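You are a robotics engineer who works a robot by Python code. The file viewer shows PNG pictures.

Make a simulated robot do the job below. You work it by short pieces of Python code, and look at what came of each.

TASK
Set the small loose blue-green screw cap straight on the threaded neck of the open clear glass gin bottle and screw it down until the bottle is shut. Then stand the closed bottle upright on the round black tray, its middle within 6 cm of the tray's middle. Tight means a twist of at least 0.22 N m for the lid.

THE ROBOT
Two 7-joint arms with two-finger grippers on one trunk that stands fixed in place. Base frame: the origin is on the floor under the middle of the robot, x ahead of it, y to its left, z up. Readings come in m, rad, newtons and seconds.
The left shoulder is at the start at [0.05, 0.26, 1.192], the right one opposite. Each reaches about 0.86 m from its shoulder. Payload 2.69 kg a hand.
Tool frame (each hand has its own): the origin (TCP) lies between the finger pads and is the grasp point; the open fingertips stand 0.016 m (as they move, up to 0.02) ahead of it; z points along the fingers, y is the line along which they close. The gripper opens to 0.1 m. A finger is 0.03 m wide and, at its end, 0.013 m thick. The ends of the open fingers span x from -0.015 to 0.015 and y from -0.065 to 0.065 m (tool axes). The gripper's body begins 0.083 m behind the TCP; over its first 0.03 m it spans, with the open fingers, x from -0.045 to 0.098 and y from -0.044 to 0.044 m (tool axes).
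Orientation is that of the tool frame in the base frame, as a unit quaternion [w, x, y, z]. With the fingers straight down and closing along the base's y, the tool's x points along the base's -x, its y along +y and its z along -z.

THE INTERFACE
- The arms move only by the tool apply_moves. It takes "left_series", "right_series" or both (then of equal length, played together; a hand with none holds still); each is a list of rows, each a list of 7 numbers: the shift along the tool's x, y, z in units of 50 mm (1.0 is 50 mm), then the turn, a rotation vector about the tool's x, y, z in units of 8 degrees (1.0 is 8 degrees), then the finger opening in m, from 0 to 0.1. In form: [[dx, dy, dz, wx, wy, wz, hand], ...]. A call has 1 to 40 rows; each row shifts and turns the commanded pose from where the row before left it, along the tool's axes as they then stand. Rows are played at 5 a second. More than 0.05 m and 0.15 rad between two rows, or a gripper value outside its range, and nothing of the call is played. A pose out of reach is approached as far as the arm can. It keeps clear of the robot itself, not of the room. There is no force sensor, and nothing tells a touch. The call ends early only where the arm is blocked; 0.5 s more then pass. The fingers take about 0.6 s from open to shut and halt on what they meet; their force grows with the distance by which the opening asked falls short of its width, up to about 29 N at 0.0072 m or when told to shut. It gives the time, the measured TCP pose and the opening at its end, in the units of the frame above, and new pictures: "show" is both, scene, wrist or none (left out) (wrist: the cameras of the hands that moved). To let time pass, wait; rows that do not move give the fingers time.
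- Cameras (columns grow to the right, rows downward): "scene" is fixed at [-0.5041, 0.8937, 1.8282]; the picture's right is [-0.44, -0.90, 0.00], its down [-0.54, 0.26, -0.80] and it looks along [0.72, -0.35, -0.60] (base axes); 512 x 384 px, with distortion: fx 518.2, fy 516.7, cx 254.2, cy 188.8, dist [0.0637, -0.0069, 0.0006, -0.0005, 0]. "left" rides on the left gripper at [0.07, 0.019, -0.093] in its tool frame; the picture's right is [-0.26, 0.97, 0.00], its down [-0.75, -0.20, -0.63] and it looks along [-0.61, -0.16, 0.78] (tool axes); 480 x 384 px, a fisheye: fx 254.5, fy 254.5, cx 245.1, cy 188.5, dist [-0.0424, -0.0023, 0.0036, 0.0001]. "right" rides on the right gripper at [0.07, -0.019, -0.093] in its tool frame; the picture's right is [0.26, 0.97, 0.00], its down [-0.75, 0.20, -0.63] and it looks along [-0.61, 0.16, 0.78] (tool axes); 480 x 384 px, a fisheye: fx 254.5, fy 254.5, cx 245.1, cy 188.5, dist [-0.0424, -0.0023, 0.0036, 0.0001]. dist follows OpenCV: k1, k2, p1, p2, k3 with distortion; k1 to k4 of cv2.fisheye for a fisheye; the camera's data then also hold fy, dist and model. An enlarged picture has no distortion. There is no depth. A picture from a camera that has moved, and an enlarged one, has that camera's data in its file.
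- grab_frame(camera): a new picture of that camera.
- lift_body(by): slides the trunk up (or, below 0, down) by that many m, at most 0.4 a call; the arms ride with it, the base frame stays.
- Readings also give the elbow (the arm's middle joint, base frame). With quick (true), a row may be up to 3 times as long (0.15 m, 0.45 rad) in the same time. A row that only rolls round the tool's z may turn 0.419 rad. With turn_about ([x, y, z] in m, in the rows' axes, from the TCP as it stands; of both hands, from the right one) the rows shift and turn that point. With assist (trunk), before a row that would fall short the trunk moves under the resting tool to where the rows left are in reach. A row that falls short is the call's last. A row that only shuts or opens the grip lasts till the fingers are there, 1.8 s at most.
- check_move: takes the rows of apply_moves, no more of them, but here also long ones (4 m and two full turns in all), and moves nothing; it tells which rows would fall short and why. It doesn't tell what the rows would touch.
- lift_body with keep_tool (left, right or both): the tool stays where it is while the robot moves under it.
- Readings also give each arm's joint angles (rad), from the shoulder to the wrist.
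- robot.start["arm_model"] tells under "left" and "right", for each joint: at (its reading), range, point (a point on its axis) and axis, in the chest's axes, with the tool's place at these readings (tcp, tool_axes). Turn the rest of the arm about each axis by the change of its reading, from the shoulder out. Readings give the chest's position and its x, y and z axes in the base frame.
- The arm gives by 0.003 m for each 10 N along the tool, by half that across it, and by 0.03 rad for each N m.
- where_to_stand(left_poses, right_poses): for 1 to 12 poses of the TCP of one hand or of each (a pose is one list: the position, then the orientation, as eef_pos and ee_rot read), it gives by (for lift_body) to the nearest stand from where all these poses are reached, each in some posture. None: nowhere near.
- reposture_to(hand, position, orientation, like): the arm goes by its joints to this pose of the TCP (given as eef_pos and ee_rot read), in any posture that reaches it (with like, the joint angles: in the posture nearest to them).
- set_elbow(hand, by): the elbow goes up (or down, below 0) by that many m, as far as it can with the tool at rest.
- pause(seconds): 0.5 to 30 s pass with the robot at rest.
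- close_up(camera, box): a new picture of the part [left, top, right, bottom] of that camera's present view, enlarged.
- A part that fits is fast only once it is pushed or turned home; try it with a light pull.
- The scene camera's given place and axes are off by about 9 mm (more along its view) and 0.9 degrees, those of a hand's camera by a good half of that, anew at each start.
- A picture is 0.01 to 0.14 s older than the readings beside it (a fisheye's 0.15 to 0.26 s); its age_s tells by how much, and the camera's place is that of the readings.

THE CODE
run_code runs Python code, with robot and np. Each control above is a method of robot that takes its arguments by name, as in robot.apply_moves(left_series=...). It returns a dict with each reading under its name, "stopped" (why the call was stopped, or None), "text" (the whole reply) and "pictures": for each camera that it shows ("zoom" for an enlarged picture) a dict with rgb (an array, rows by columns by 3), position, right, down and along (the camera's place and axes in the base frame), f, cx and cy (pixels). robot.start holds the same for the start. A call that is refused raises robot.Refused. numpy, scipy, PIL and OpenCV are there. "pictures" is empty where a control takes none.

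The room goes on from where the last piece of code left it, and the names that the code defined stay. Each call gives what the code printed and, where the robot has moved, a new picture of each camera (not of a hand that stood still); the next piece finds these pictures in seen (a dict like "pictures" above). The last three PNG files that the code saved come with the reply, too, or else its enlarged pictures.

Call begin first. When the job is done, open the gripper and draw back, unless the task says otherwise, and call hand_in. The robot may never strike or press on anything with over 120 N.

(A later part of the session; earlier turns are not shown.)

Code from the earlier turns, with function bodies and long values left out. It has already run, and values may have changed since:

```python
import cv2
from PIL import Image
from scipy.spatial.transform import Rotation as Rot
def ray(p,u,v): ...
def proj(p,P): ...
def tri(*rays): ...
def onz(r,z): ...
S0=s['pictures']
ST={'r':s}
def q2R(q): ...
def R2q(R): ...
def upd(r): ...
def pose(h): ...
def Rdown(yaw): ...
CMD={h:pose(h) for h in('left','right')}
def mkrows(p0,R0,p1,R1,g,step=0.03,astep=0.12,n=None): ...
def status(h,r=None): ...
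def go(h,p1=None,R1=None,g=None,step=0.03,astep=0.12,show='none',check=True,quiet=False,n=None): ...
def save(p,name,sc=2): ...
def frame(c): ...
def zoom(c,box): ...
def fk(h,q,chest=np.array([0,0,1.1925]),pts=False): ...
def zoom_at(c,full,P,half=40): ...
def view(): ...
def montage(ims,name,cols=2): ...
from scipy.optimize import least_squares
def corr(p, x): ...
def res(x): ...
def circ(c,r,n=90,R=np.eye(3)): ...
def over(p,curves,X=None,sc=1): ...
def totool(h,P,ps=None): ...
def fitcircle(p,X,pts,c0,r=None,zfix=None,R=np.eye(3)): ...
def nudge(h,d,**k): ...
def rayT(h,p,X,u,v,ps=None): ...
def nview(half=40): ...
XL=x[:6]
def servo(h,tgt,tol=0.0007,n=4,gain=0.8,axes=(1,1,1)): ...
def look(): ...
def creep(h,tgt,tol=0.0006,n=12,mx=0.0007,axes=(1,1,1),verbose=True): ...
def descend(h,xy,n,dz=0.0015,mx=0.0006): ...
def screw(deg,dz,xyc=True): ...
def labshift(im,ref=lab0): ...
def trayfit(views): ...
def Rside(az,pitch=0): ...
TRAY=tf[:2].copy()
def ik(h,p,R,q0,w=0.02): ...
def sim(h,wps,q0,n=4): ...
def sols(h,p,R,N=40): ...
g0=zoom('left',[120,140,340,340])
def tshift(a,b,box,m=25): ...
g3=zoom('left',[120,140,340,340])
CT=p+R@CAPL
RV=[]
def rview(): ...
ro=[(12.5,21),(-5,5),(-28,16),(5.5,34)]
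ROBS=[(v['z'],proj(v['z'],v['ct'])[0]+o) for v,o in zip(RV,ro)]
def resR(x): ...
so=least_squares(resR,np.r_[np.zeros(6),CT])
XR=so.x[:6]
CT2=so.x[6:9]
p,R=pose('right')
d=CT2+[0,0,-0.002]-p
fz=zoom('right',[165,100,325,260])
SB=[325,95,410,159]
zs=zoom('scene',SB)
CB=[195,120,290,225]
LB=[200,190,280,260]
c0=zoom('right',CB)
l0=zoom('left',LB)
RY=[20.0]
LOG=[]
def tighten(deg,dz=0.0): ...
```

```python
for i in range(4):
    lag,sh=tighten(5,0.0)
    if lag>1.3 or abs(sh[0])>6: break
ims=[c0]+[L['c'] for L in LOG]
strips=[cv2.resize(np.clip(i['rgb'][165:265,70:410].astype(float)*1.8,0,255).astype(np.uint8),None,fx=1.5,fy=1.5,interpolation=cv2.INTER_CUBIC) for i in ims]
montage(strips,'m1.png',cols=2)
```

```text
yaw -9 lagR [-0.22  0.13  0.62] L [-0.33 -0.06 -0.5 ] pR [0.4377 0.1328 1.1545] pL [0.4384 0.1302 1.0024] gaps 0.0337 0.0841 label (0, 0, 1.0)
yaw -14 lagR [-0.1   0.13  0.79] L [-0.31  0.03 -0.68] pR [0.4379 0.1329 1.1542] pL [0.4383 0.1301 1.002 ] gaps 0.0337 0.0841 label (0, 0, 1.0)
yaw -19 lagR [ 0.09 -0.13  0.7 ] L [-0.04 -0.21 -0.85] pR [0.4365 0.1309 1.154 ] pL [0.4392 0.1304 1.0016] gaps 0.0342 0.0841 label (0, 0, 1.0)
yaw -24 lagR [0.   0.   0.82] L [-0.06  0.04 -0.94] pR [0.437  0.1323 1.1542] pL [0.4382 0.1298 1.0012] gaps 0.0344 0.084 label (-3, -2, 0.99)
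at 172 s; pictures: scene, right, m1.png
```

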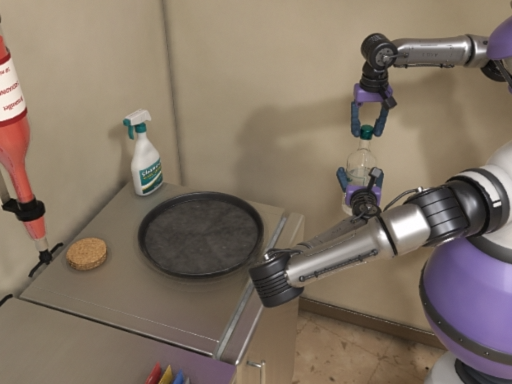

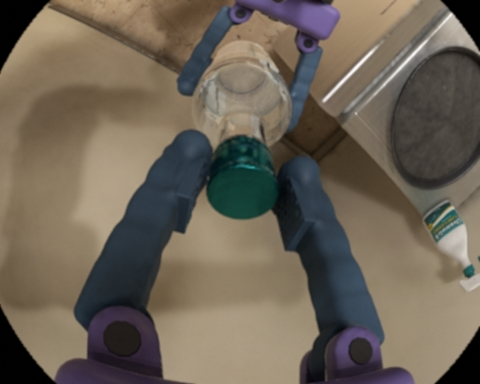

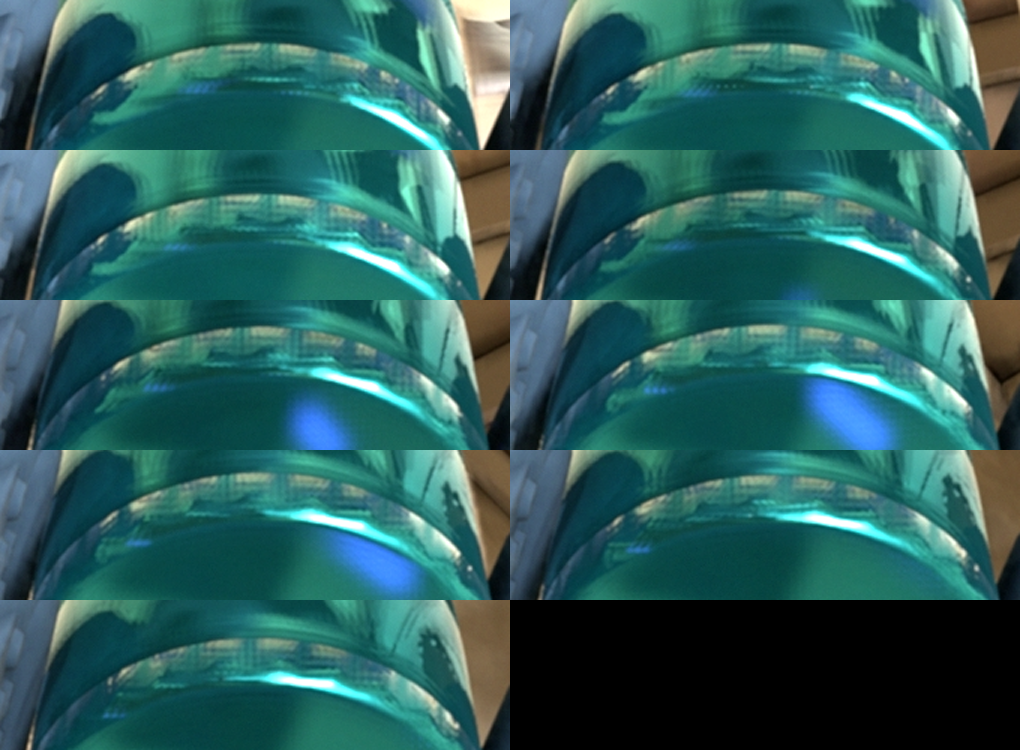

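```python
status('right');status('left')
go('right',g=0.05);go('right',g=0.07)
upd(robot.pause(seconds=0.7));status('right');status('left')
nudge('right',[0,0,0.07],step=0.015)
upd(robot.pause(seconds=0.5));status('left')
g4=zoom('left',[120,140,340,340]);print(tshift(g3,g4,(220,130,320,220)))
zs=zoom('scene',SB);save(zs,'zs.png',2)
montage([g0,g4],'m1.png')
```

```text
right t 172.2 pos [0.437  0.1323 1.1542] err_mm [0.6247 0.5584 0.415 ] rot_err_deg [0.     0.     0.8185] gap 0.0344 q [2.014, -0.209, -1.618, 1.098, -1.122, 1.646, -1.419] elbow [0.3383, -0.1716, 1.3268] stopped None
left t 172.2 pos [0.4382 0.1298 1.0012] err_mm [-1.8 -0.2  1.2] rot_err_deg [-0.0612  0.0445 -0.9421] gap 0.084 q [0.599, 1.044, -1.272, 2.377, -0.71, -0.74, -1.539] elbow [0.1592, 0.5341, 1.044] stopped None
right t 172.7 pos [0.4362 0.131  1.155 ] err_mm [-0.1753 -0.7416  1.215 ] rot_err_deg [-0.1121  0.0238 -0.2375] gap 0.0499 q [2.016, -0.211, -1.618, 1.096, -1.119, 1.648, -1.407] elbow [0.3389, -0.1691, 1.3271] stopped None
right t 173.3 pos [0.4361 0.131  1.1545] err_mm [-0.2753 -0.7416  0.715 ] rot_err_deg [-0.0645  0.2481 -0.3737] gap 0.07 q [2.016, -0.211, -1.618, 1.096, -1.119, 1.648, -1.405] elbow [0.3389, -0.1691, 1.3271] stopped None
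right t 174.0 pos [0.4377 0.1319 1.1543] err_mm [1.3247 0.1584 0.515 ] rot_err_deg [-0.0882  0.1359 -0.2375] gap 0.07 q [2.016, -0.211, -1.618, 1.096, -1.119, 1.648, -1.405] elbow [0.3379, -0.1725, 1.3267] stopped None
left t 174.0 pos [0.4405 0.1304 0.9998] err_mm [ 0.5  0.4 -0.2] rot_err_deg [-0.0634 -0.0454 -0.097 ] gap 0.084 q [0.597, 1.037, -1.274, 2.379, -0.707, -0.763, -1.55] elbow [0.156, 0.5361, 1.0436] stopped None
right t 175.5 pos [0.437  0.1327 1.2241] err_mm [0.6247 0.9584 0.315 ] rot_err_deg [ 0.0238  0.1121 -0.2375] gap 0.07 q [2.108, -0.26, -1.548, 0.923, -1.079, 1.784, -1.477] elbow [0.3216, -0.157, 1.3492] stopped None
left t 176.0 pos [0.4405 0.1303 0.9998] err_mm [ 0.5  0.3 -0.2] rot_err_deg [-0.0634 -0.0454 -0.097 ] gap 0.084 q [0.597, 1.037, -1.274, 2.381, -0.707, -0.763, -1.55] elbow [0.1572, 0.533, 1.043] stopped None
(-1, 0, 0.68)
at 176 s; pictures: scene, right, zs.png, m1.png
```

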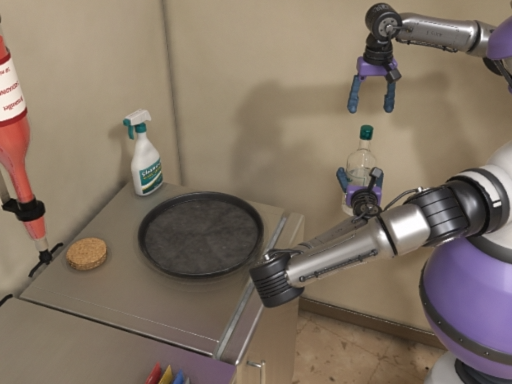

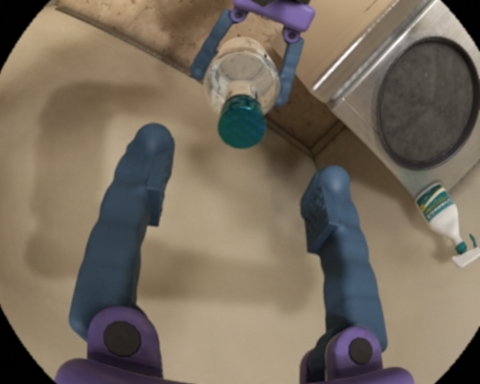

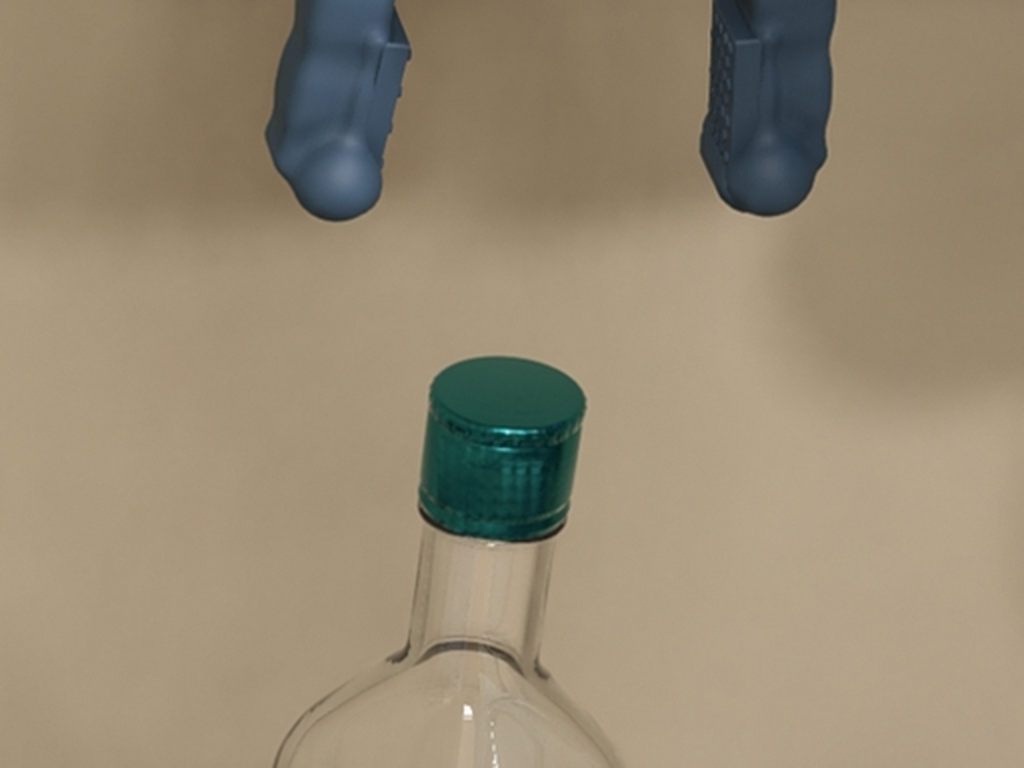

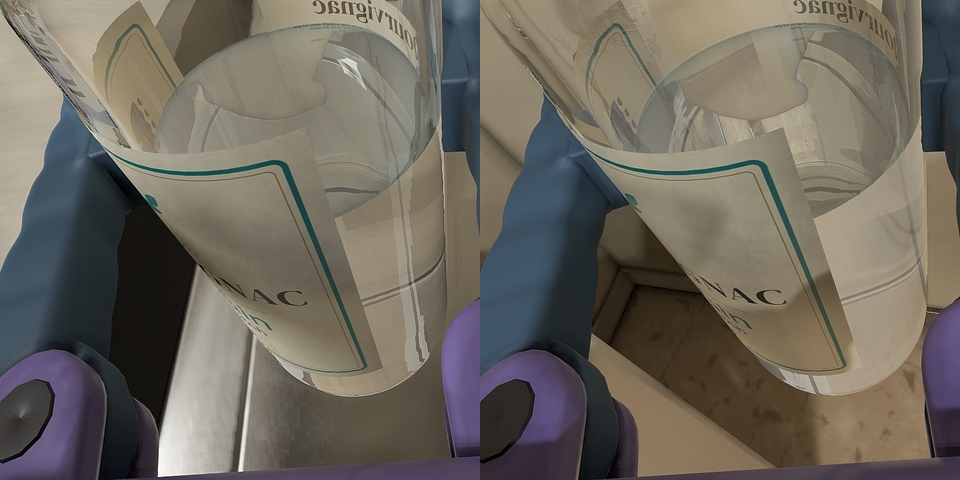

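```python
go('right',[0.38,0.04,1.26],Rdown(0),g=0.1)
go('left',[0.45,0.19,1.03],Rside(-23,3),step=0.012,astep=0.05)
go('left',[0.49,0.38,1.035],Rside(0,3),step=0.015,astep=0.05)
a2=25;h2=np.array([np.cos(np.radians(a2)),np.sin(np.radians(a2)),0])
T=np.r_[TRAY,0]+0.003*h2
go('left',T+[0,0,1.02],Rside(a2,3),step=0.015,astep=0.05)
go('left',T+[0,0,0.988],step=0.007)
upd(robot.pause(seconds=0.7));status('left')
TB=[125,130,305,290];zs=zoom('scene',TB);save(zs,'zs.png',2)
g5=zoom('left',[120,140,340,340]);print(tshift(g4,g5,(220,130,320,220)))
```

```text
right t 177.2 pos [0.3794 0.0406 1.2611] err_mm [-0.6  0.6  1.1] rot_err_deg [ 0.     -0.1146  0.    ] gap 0.0999 q [2.166, 0.072, -1.445, 1.405, -1.002, 1.808, -1.7] elbow [0.3234, -0.2625, 1.3793] stopped None
left t 178.7 pos [0.4521 0.19   1.0309] err_mm [2.1 0.  0.9] rot_err_deg [-0.0208  0.0648 -0.0956] gap 0.084 q [0.604, 1.197, -1.196, 2.44, -0.642, -0.806, -1.485] elbow [0.1324, 0.5584, 1.0866] stopped None
left t 182.4 pos [0.4889 0.3797 1.034 ] err_mm [-1.1 -0.3 -1. ] rot_err_deg [ 0.0789  0.2408 -0.0831] gap 0.084 q [0.531, 1.527, -1.082, 2.307, -0.665, -0.883, -1.133] elbow [0.074, 0.5909, 1.1697] stopped None
left t 185.5 pos [0.5597 0.5568 1.0178] err_mm [ 0.0181 -1.5478 -2.2   ] rot_err_deg [-0.1018  0.4639  0.0021] gap 0.084 q [0.583, 1.421, -0.995, 1.869, -0.452, -0.913, -1.182] elbow [0.0936, 0.5859, 1.1452] stopped None
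left t 187.2 pos [0.5595 0.5575 0.9882] err_mm [-0.1819 -0.8478  0.2   ] rot_err_deg [-0.0667  0.3058  0.0031] gap 0.084 q [0.604, 1.381, -1.082, 1.82, -0.536, -0.93, -1.103] elbow [0.1027, 0.5835, 1.1312] stopped None
left t 187.9 pos [0.5595 0.5576 0.9884] err_mm [-0.1819 -0.7478  0.4   ] rot_err_deg [-0.0667  0.3058  0.0031] gap 0.084 q [0.604, 1.381, -1.082, 1.82, -0.536, -0.93, -1.103] elbow [0.1027, 0.5835, 1.1312] stopped None
(0, 0, 0.71)
at 188 s; pictures: scene, right, left, zs.png
```

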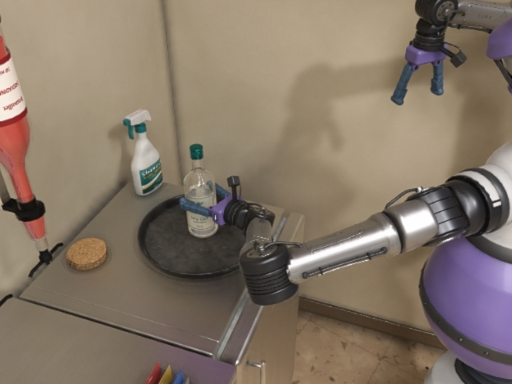

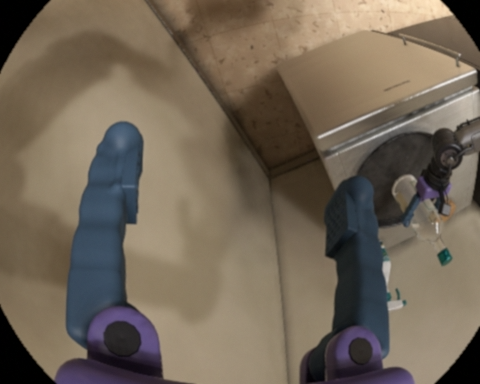

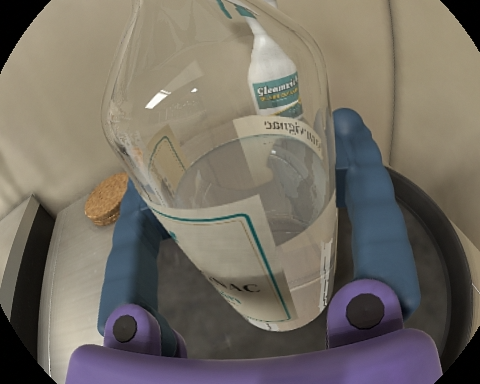

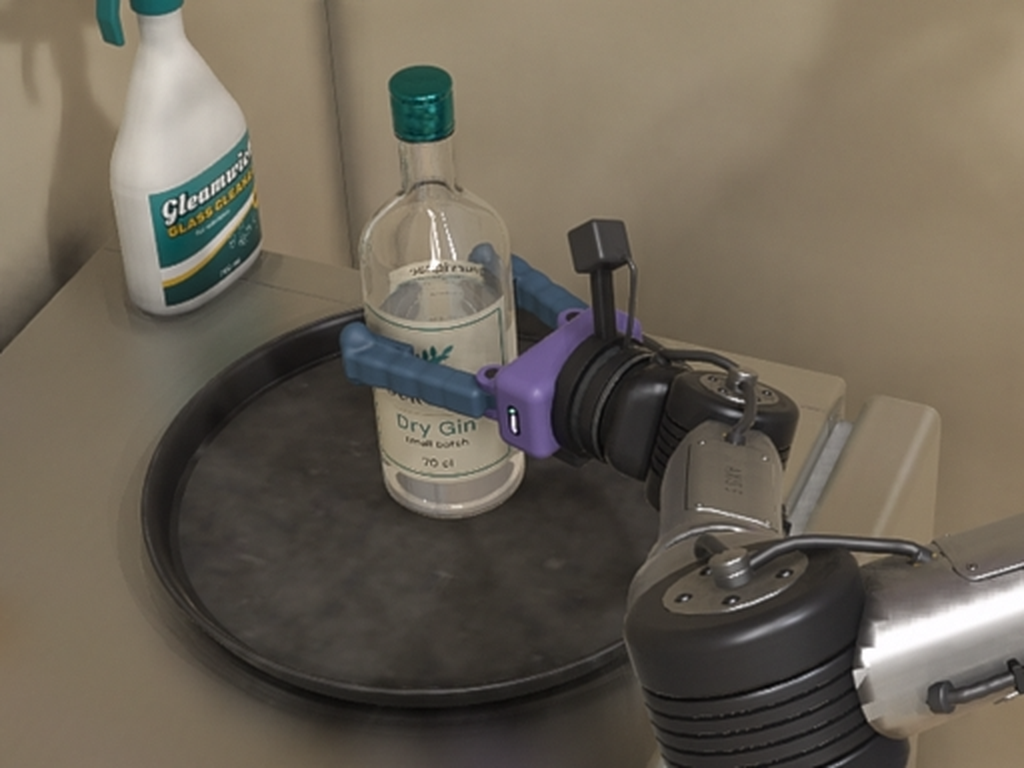

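```python
nudge('left',[0,0,-0.008],step=0.003)
for i in range(12):
    nudge('left',[0,0,-0.0015],n=1,quiet=True,check=False);upd(robot.pause(seconds=0.5))
    p,R=pose('left');lag=(p[2]-CMD['left'][0][2])*1000
    print('cmd %.4f'%CMD['left'][0][2],p,'lag %.1f'%lag,np.round(np.degrees(Rot.from_matrix(R@CMD['left'][1].T).as_rotvec()),2))
    if lag>1.8: break
zs=zoom('scene',TB);save(zs,'zs.png',2)
g6=zoom('left',[120,140,340,340]);print(tshift(g5,g6,(220,130,320,220)))
```

```text
left t 188.9 pos [0.5598 0.5593 0.9784] err_mm [ 0.1181  0.9522 -1.6   ] rot_err_deg [ 0.0454  0.1647 -0.0772] gap 0.084 q [0.592, 1.37, -1.087, 1.799, -0.562, -0.929, -1.079] elbow [0.1074, 0.5785, 1.1305] stopped None
cmd 0.9785 [0.5592 0.5582 0.9769] lag -1.6 [-0.03  0.15  0.  ]
cmd 0.9770 [0.5587 0.558  0.9764] lag -0.6 [-0.06  0.31  0.16]
cmd 0.9755 [0.5598 0.5581 0.9748] lag -0.7 [-0.05  0.22 -0.17]
cmd 0.9740 [0.5585 0.5578 0.9744] lag 0.4 [-0.07  0.31  0.  ]
cmd 0.9725 [0.5592 0.5586 0.9716] lag -0.9 [-0.07  0.31  0.  ]
cmd 0.9710 [0.5601 0.5583 0.9719] lag 0.9 [0.05 0.17 0.08]
cmd 0.9695 [0.5598 0.5583 0.9719] lag 2.4 [0.08 0.01 0.08]
(0, 0, 0.99)
at 196 s; pictures: scene, left, zs.png
```

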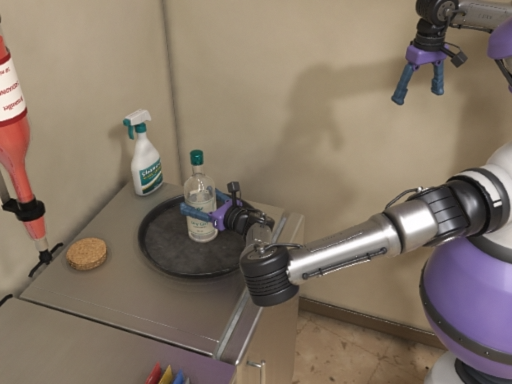

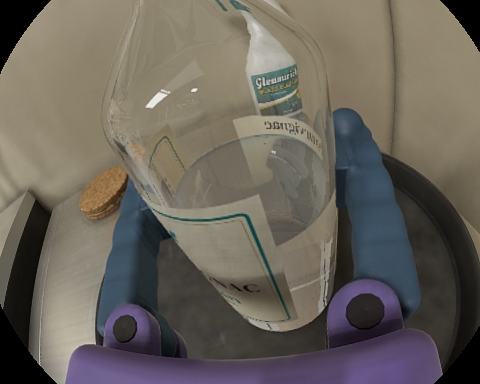

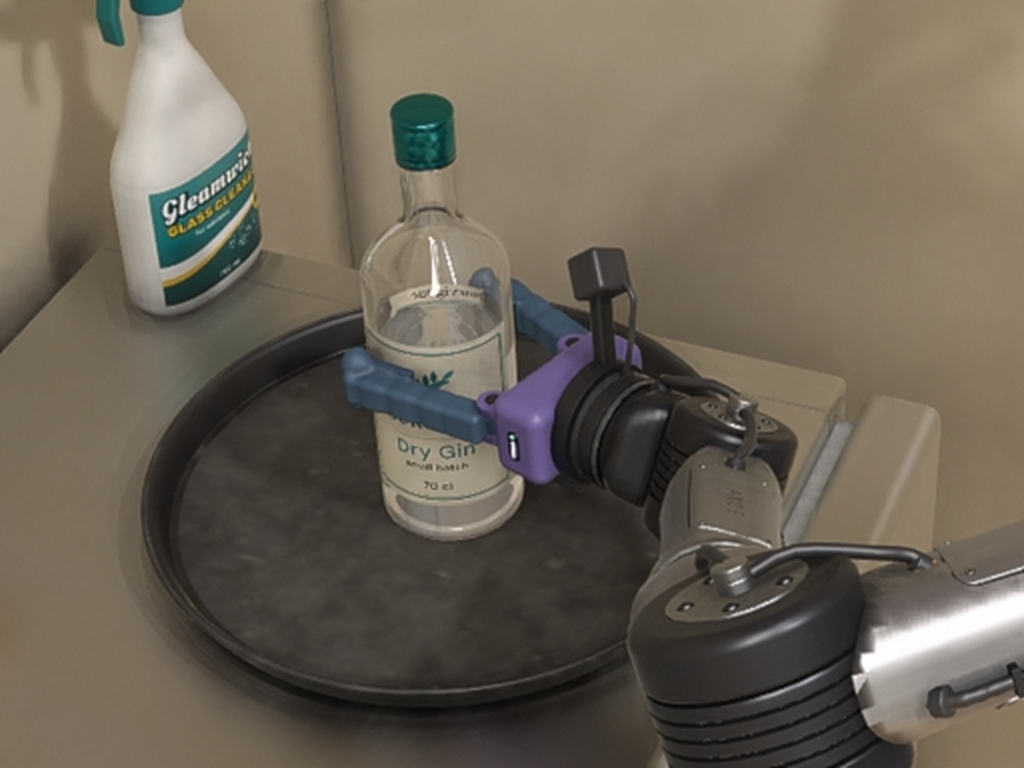

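```python
go('left',g=0.09);go('left',g=0.1)
upd(robot.pause(seconds=0.7))
nudge('left',-0.05*h2+[0,0,0.003],step=0.008)
nudge('left',-0.07*h2+[0,0,0.02],step=0.015)
upd(robot.pause(seconds=0.7))
F1=frame('left')
zs=zoom('scene',TB);save(zs,'zs.png',2)
```

```text
left t 197.2 pos [0.5593 0.5576 0.9685] err_mm [-0.3819 -0.7478 -1.    ] rot_err_deg [-0.0317  0.1476  0.004 ] gap 0.0906 q [0.576, 1.347, -1.093, 1.775, -0.597, -0.932, -1.054] elbow [0.1055, 0.5776, 1.1212] stopped None
left t 197.8 pos [0.5593 0.5577 0.9685] err_mm [-0.3819 -0.6478 -1.    ] rot_err_deg [0.0846 0.0074 0.0819] gap 0.1003 q [0.576, 1.347, -1.093, 1.773, -0.597, -0.932, -1.052] elbow [0.1055, 0.5776, 1.1212] stopped None
left t 200.3 pos [0.5129 0.5352 0.973 ] err_mm [-1.4665 -2.0169  0.5   ] rot_err_deg [0.1616 0.0245 0.0008] gap 0.1003 q [0.503, 1.447, -1.117, 1.962, -0.613, -1.066, -1.018] elbow [0.0873, 0.5851, 1.144] stopped None
left t 201.7 pos [0.449  0.506  0.9918] err_mm [-1.925  -1.6336 -0.7   ] rot_err_deg [-0.0358  0.1467 -0.1543] gap 0.1003 q [0.428, 1.593, -1.159, 2.217, -0.637, -1.239, -0.977] elbow [0.0631, 0.5904, 1.1879] stopped None
at 202 s; pictures: scene, left, zs.png
```

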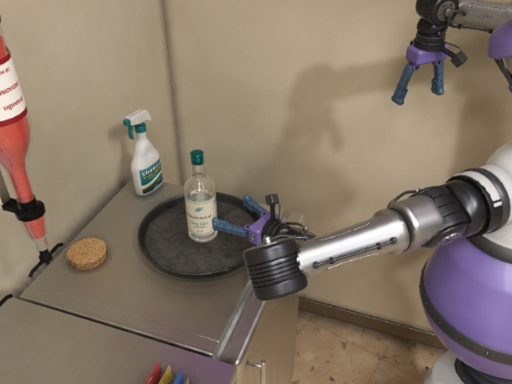

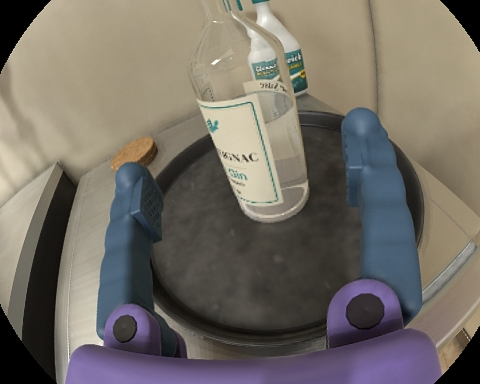

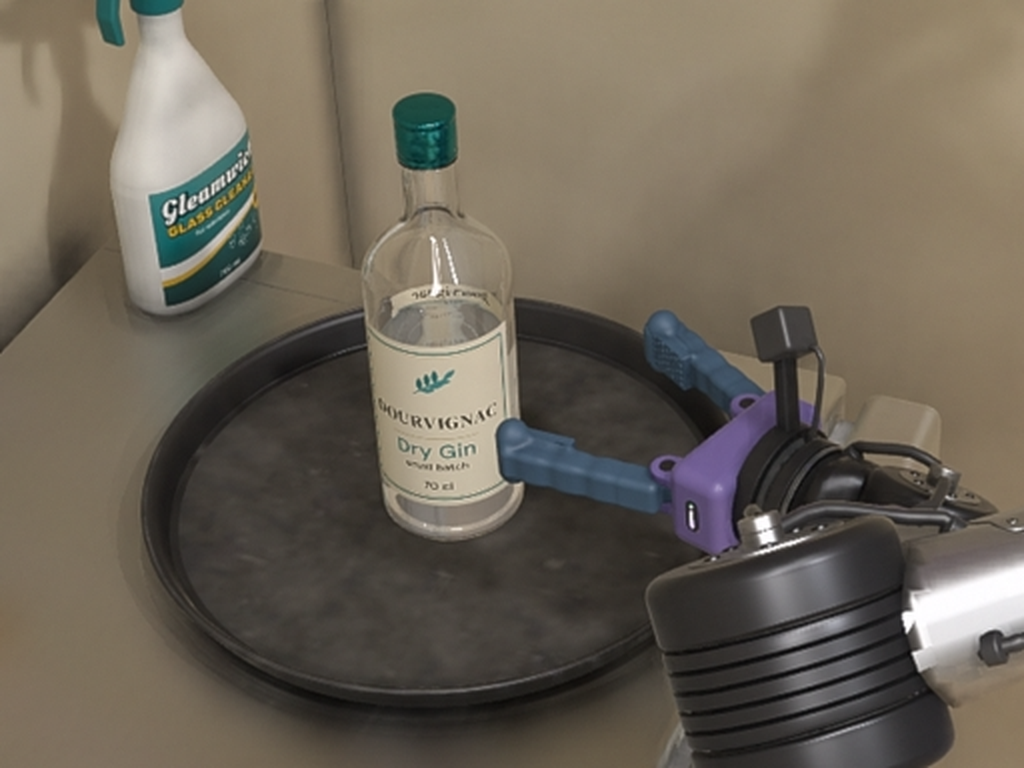

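```python
go('left',[0.43,0.45,1.10],Rside(15,15),step=0.02)
go('left',[0.42,0.42,1.19],Rside(10,35),step=0.02)
upd(robot.pause(seconds=2))
F2=frame('left');zs=zoom('scene',TB);save(zs,'zs.png',2)
Bc=np.array([0.5568,0.5569])
Image.fromarray(over(F2,[circ([*TRAY,0.872],0.1756,90),circ([*Bc,0.857],0.041,40),circ([*Bc,1.127],0.0165,20),circ([*TRAY,0.855],0.06,40)],XL,2)).save('fz.png')
montage([S0['scene'],frame('scene')],'m1.png')
```

```text
Traceback (most recent call last):
  File "code47", line 2, in <module>
    go('left',[0.43,0.45,1.10],Rside(15,15),step=0.02)
    ~~^^^^^^^^^^^^^^^^^^^^^^^^^^^^^^^^^^^^^^^^^^^^^^^^
  File "code4", line 36, in go
    if 'every row is in reach' not in t: raise RuntimeError(t)
                                         ^^^^^^^^^^^^^^^^^^^^^
RuntimeError: left hand would fall short: row 7 (row 7: joint 4 at its end (1 is at the shoulder); short by 0.009 m and 0.017 rad; the last pose is in reach with the trunk moved by 0.05 m; with assist the robot looks for a place from which the rows are in reach)
at 202 s; pictures: scene
```

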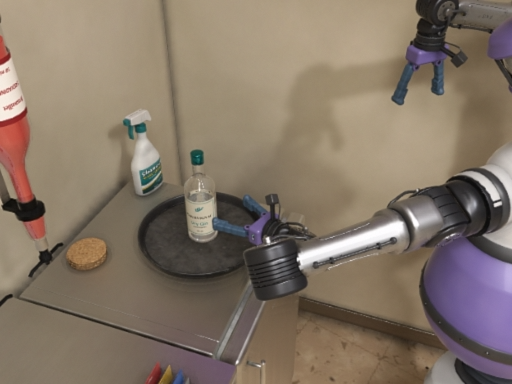

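```python
go('left',[0.47,0.42,1.07],Rside(5,15),step=0.02)
go('left',[0.48,0.38,1.17],Rside(5,30),step=0.02)
upd(robot.pause(seconds=2))
F2=frame('left');zs=zoom('scene',TB);save(zs,'zs.png',2)
Bc=np.array([0.5568,0.5569])
montage([over(F,[circ([*TRAY,0.872],0.1756,90),circ([*Bc,0.857],0.041,40),circ([*Bc,1.127],0.0165,20),circ([*TRAY,0.855],0.06,40)],XL,1.5) for F in (F1,F2)],'fz.png')
montage([S0['scene'],frame('scene')],'m1.png')
```

```text
left t 204.1 pos [0.4698 0.4183 1.0693] err_mm [-0.2 -1.7 -0.7] rot_err_deg [-0.0344 -0.0267  0.3213] gap 0.1003 q [0.569, 1.751, -0.92, 2.405, -0.119, -0.791, -1.346] elbow [0.0374, 0.5867, 1.2304] stopped None
left t 205.6 pos [0.4803 0.3807 1.1713] err_mm [0.3 0.7 1.3] rot_err_deg [0.0043 0.0407 0.0353] gap 0.1003 q [0.738, 1.456, -0.387, 2.358, 0.916, -1.25, -2.169] elbow [0.092, 0.5891, 1.1735] stopped None
at 208 s; pictures: scene, left, zs.png, fz.png, m1.png
```

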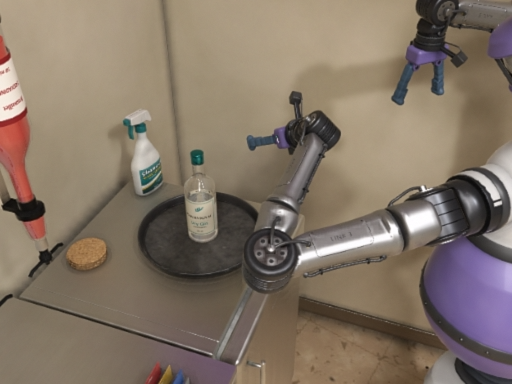

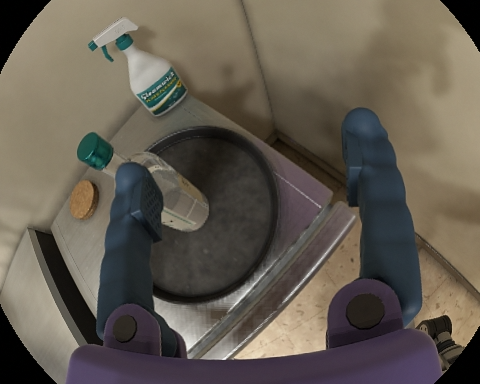

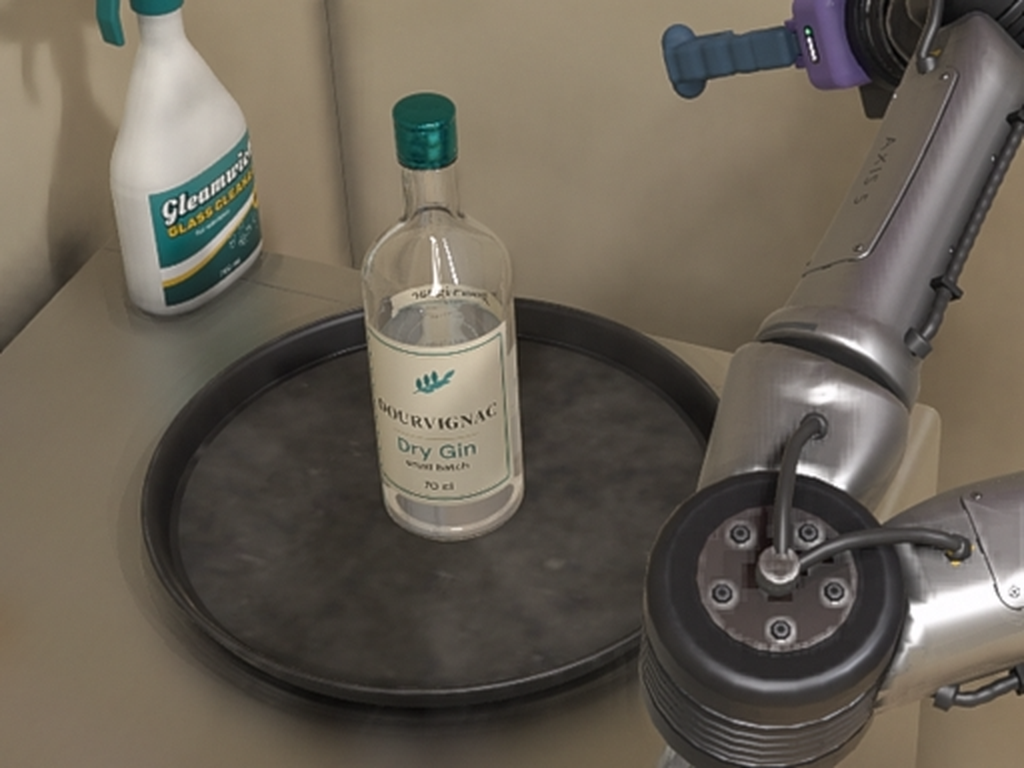

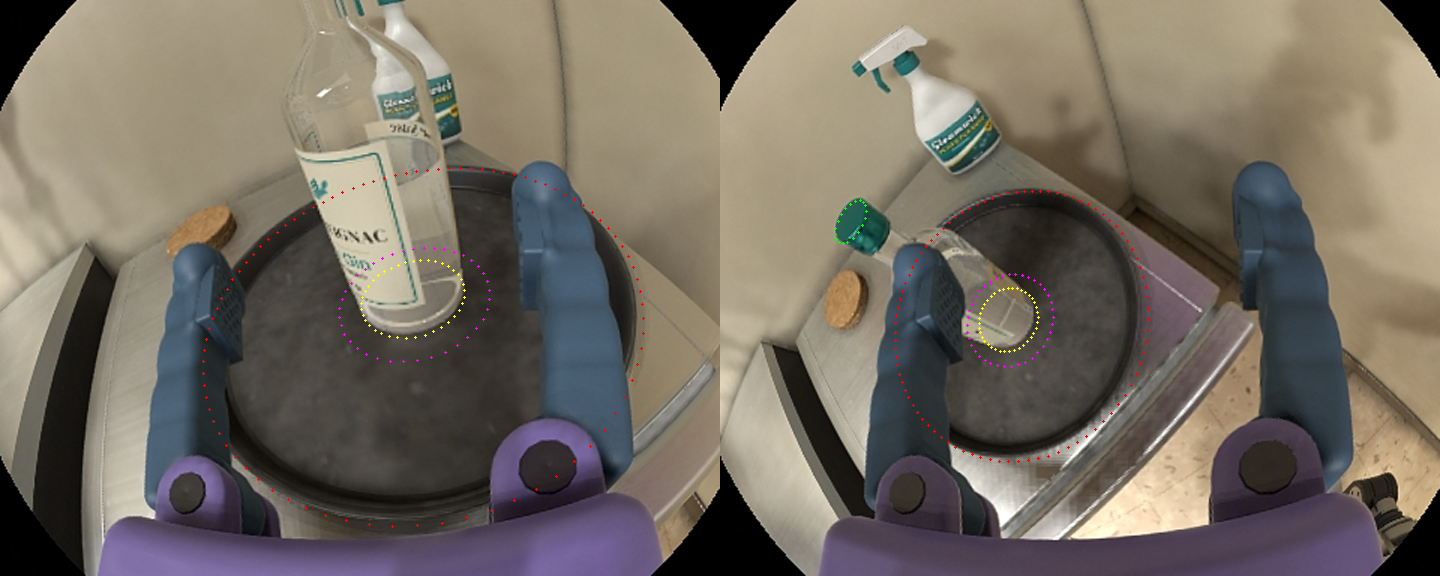

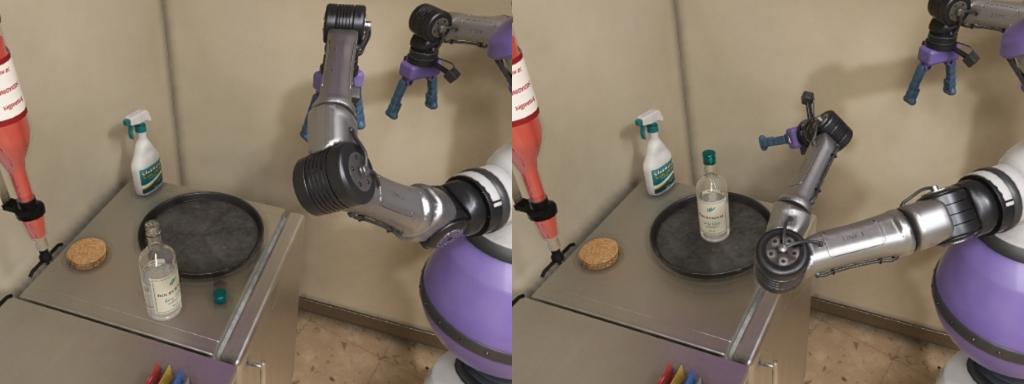

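Request:
hand_in()

```text
Handed in.
```

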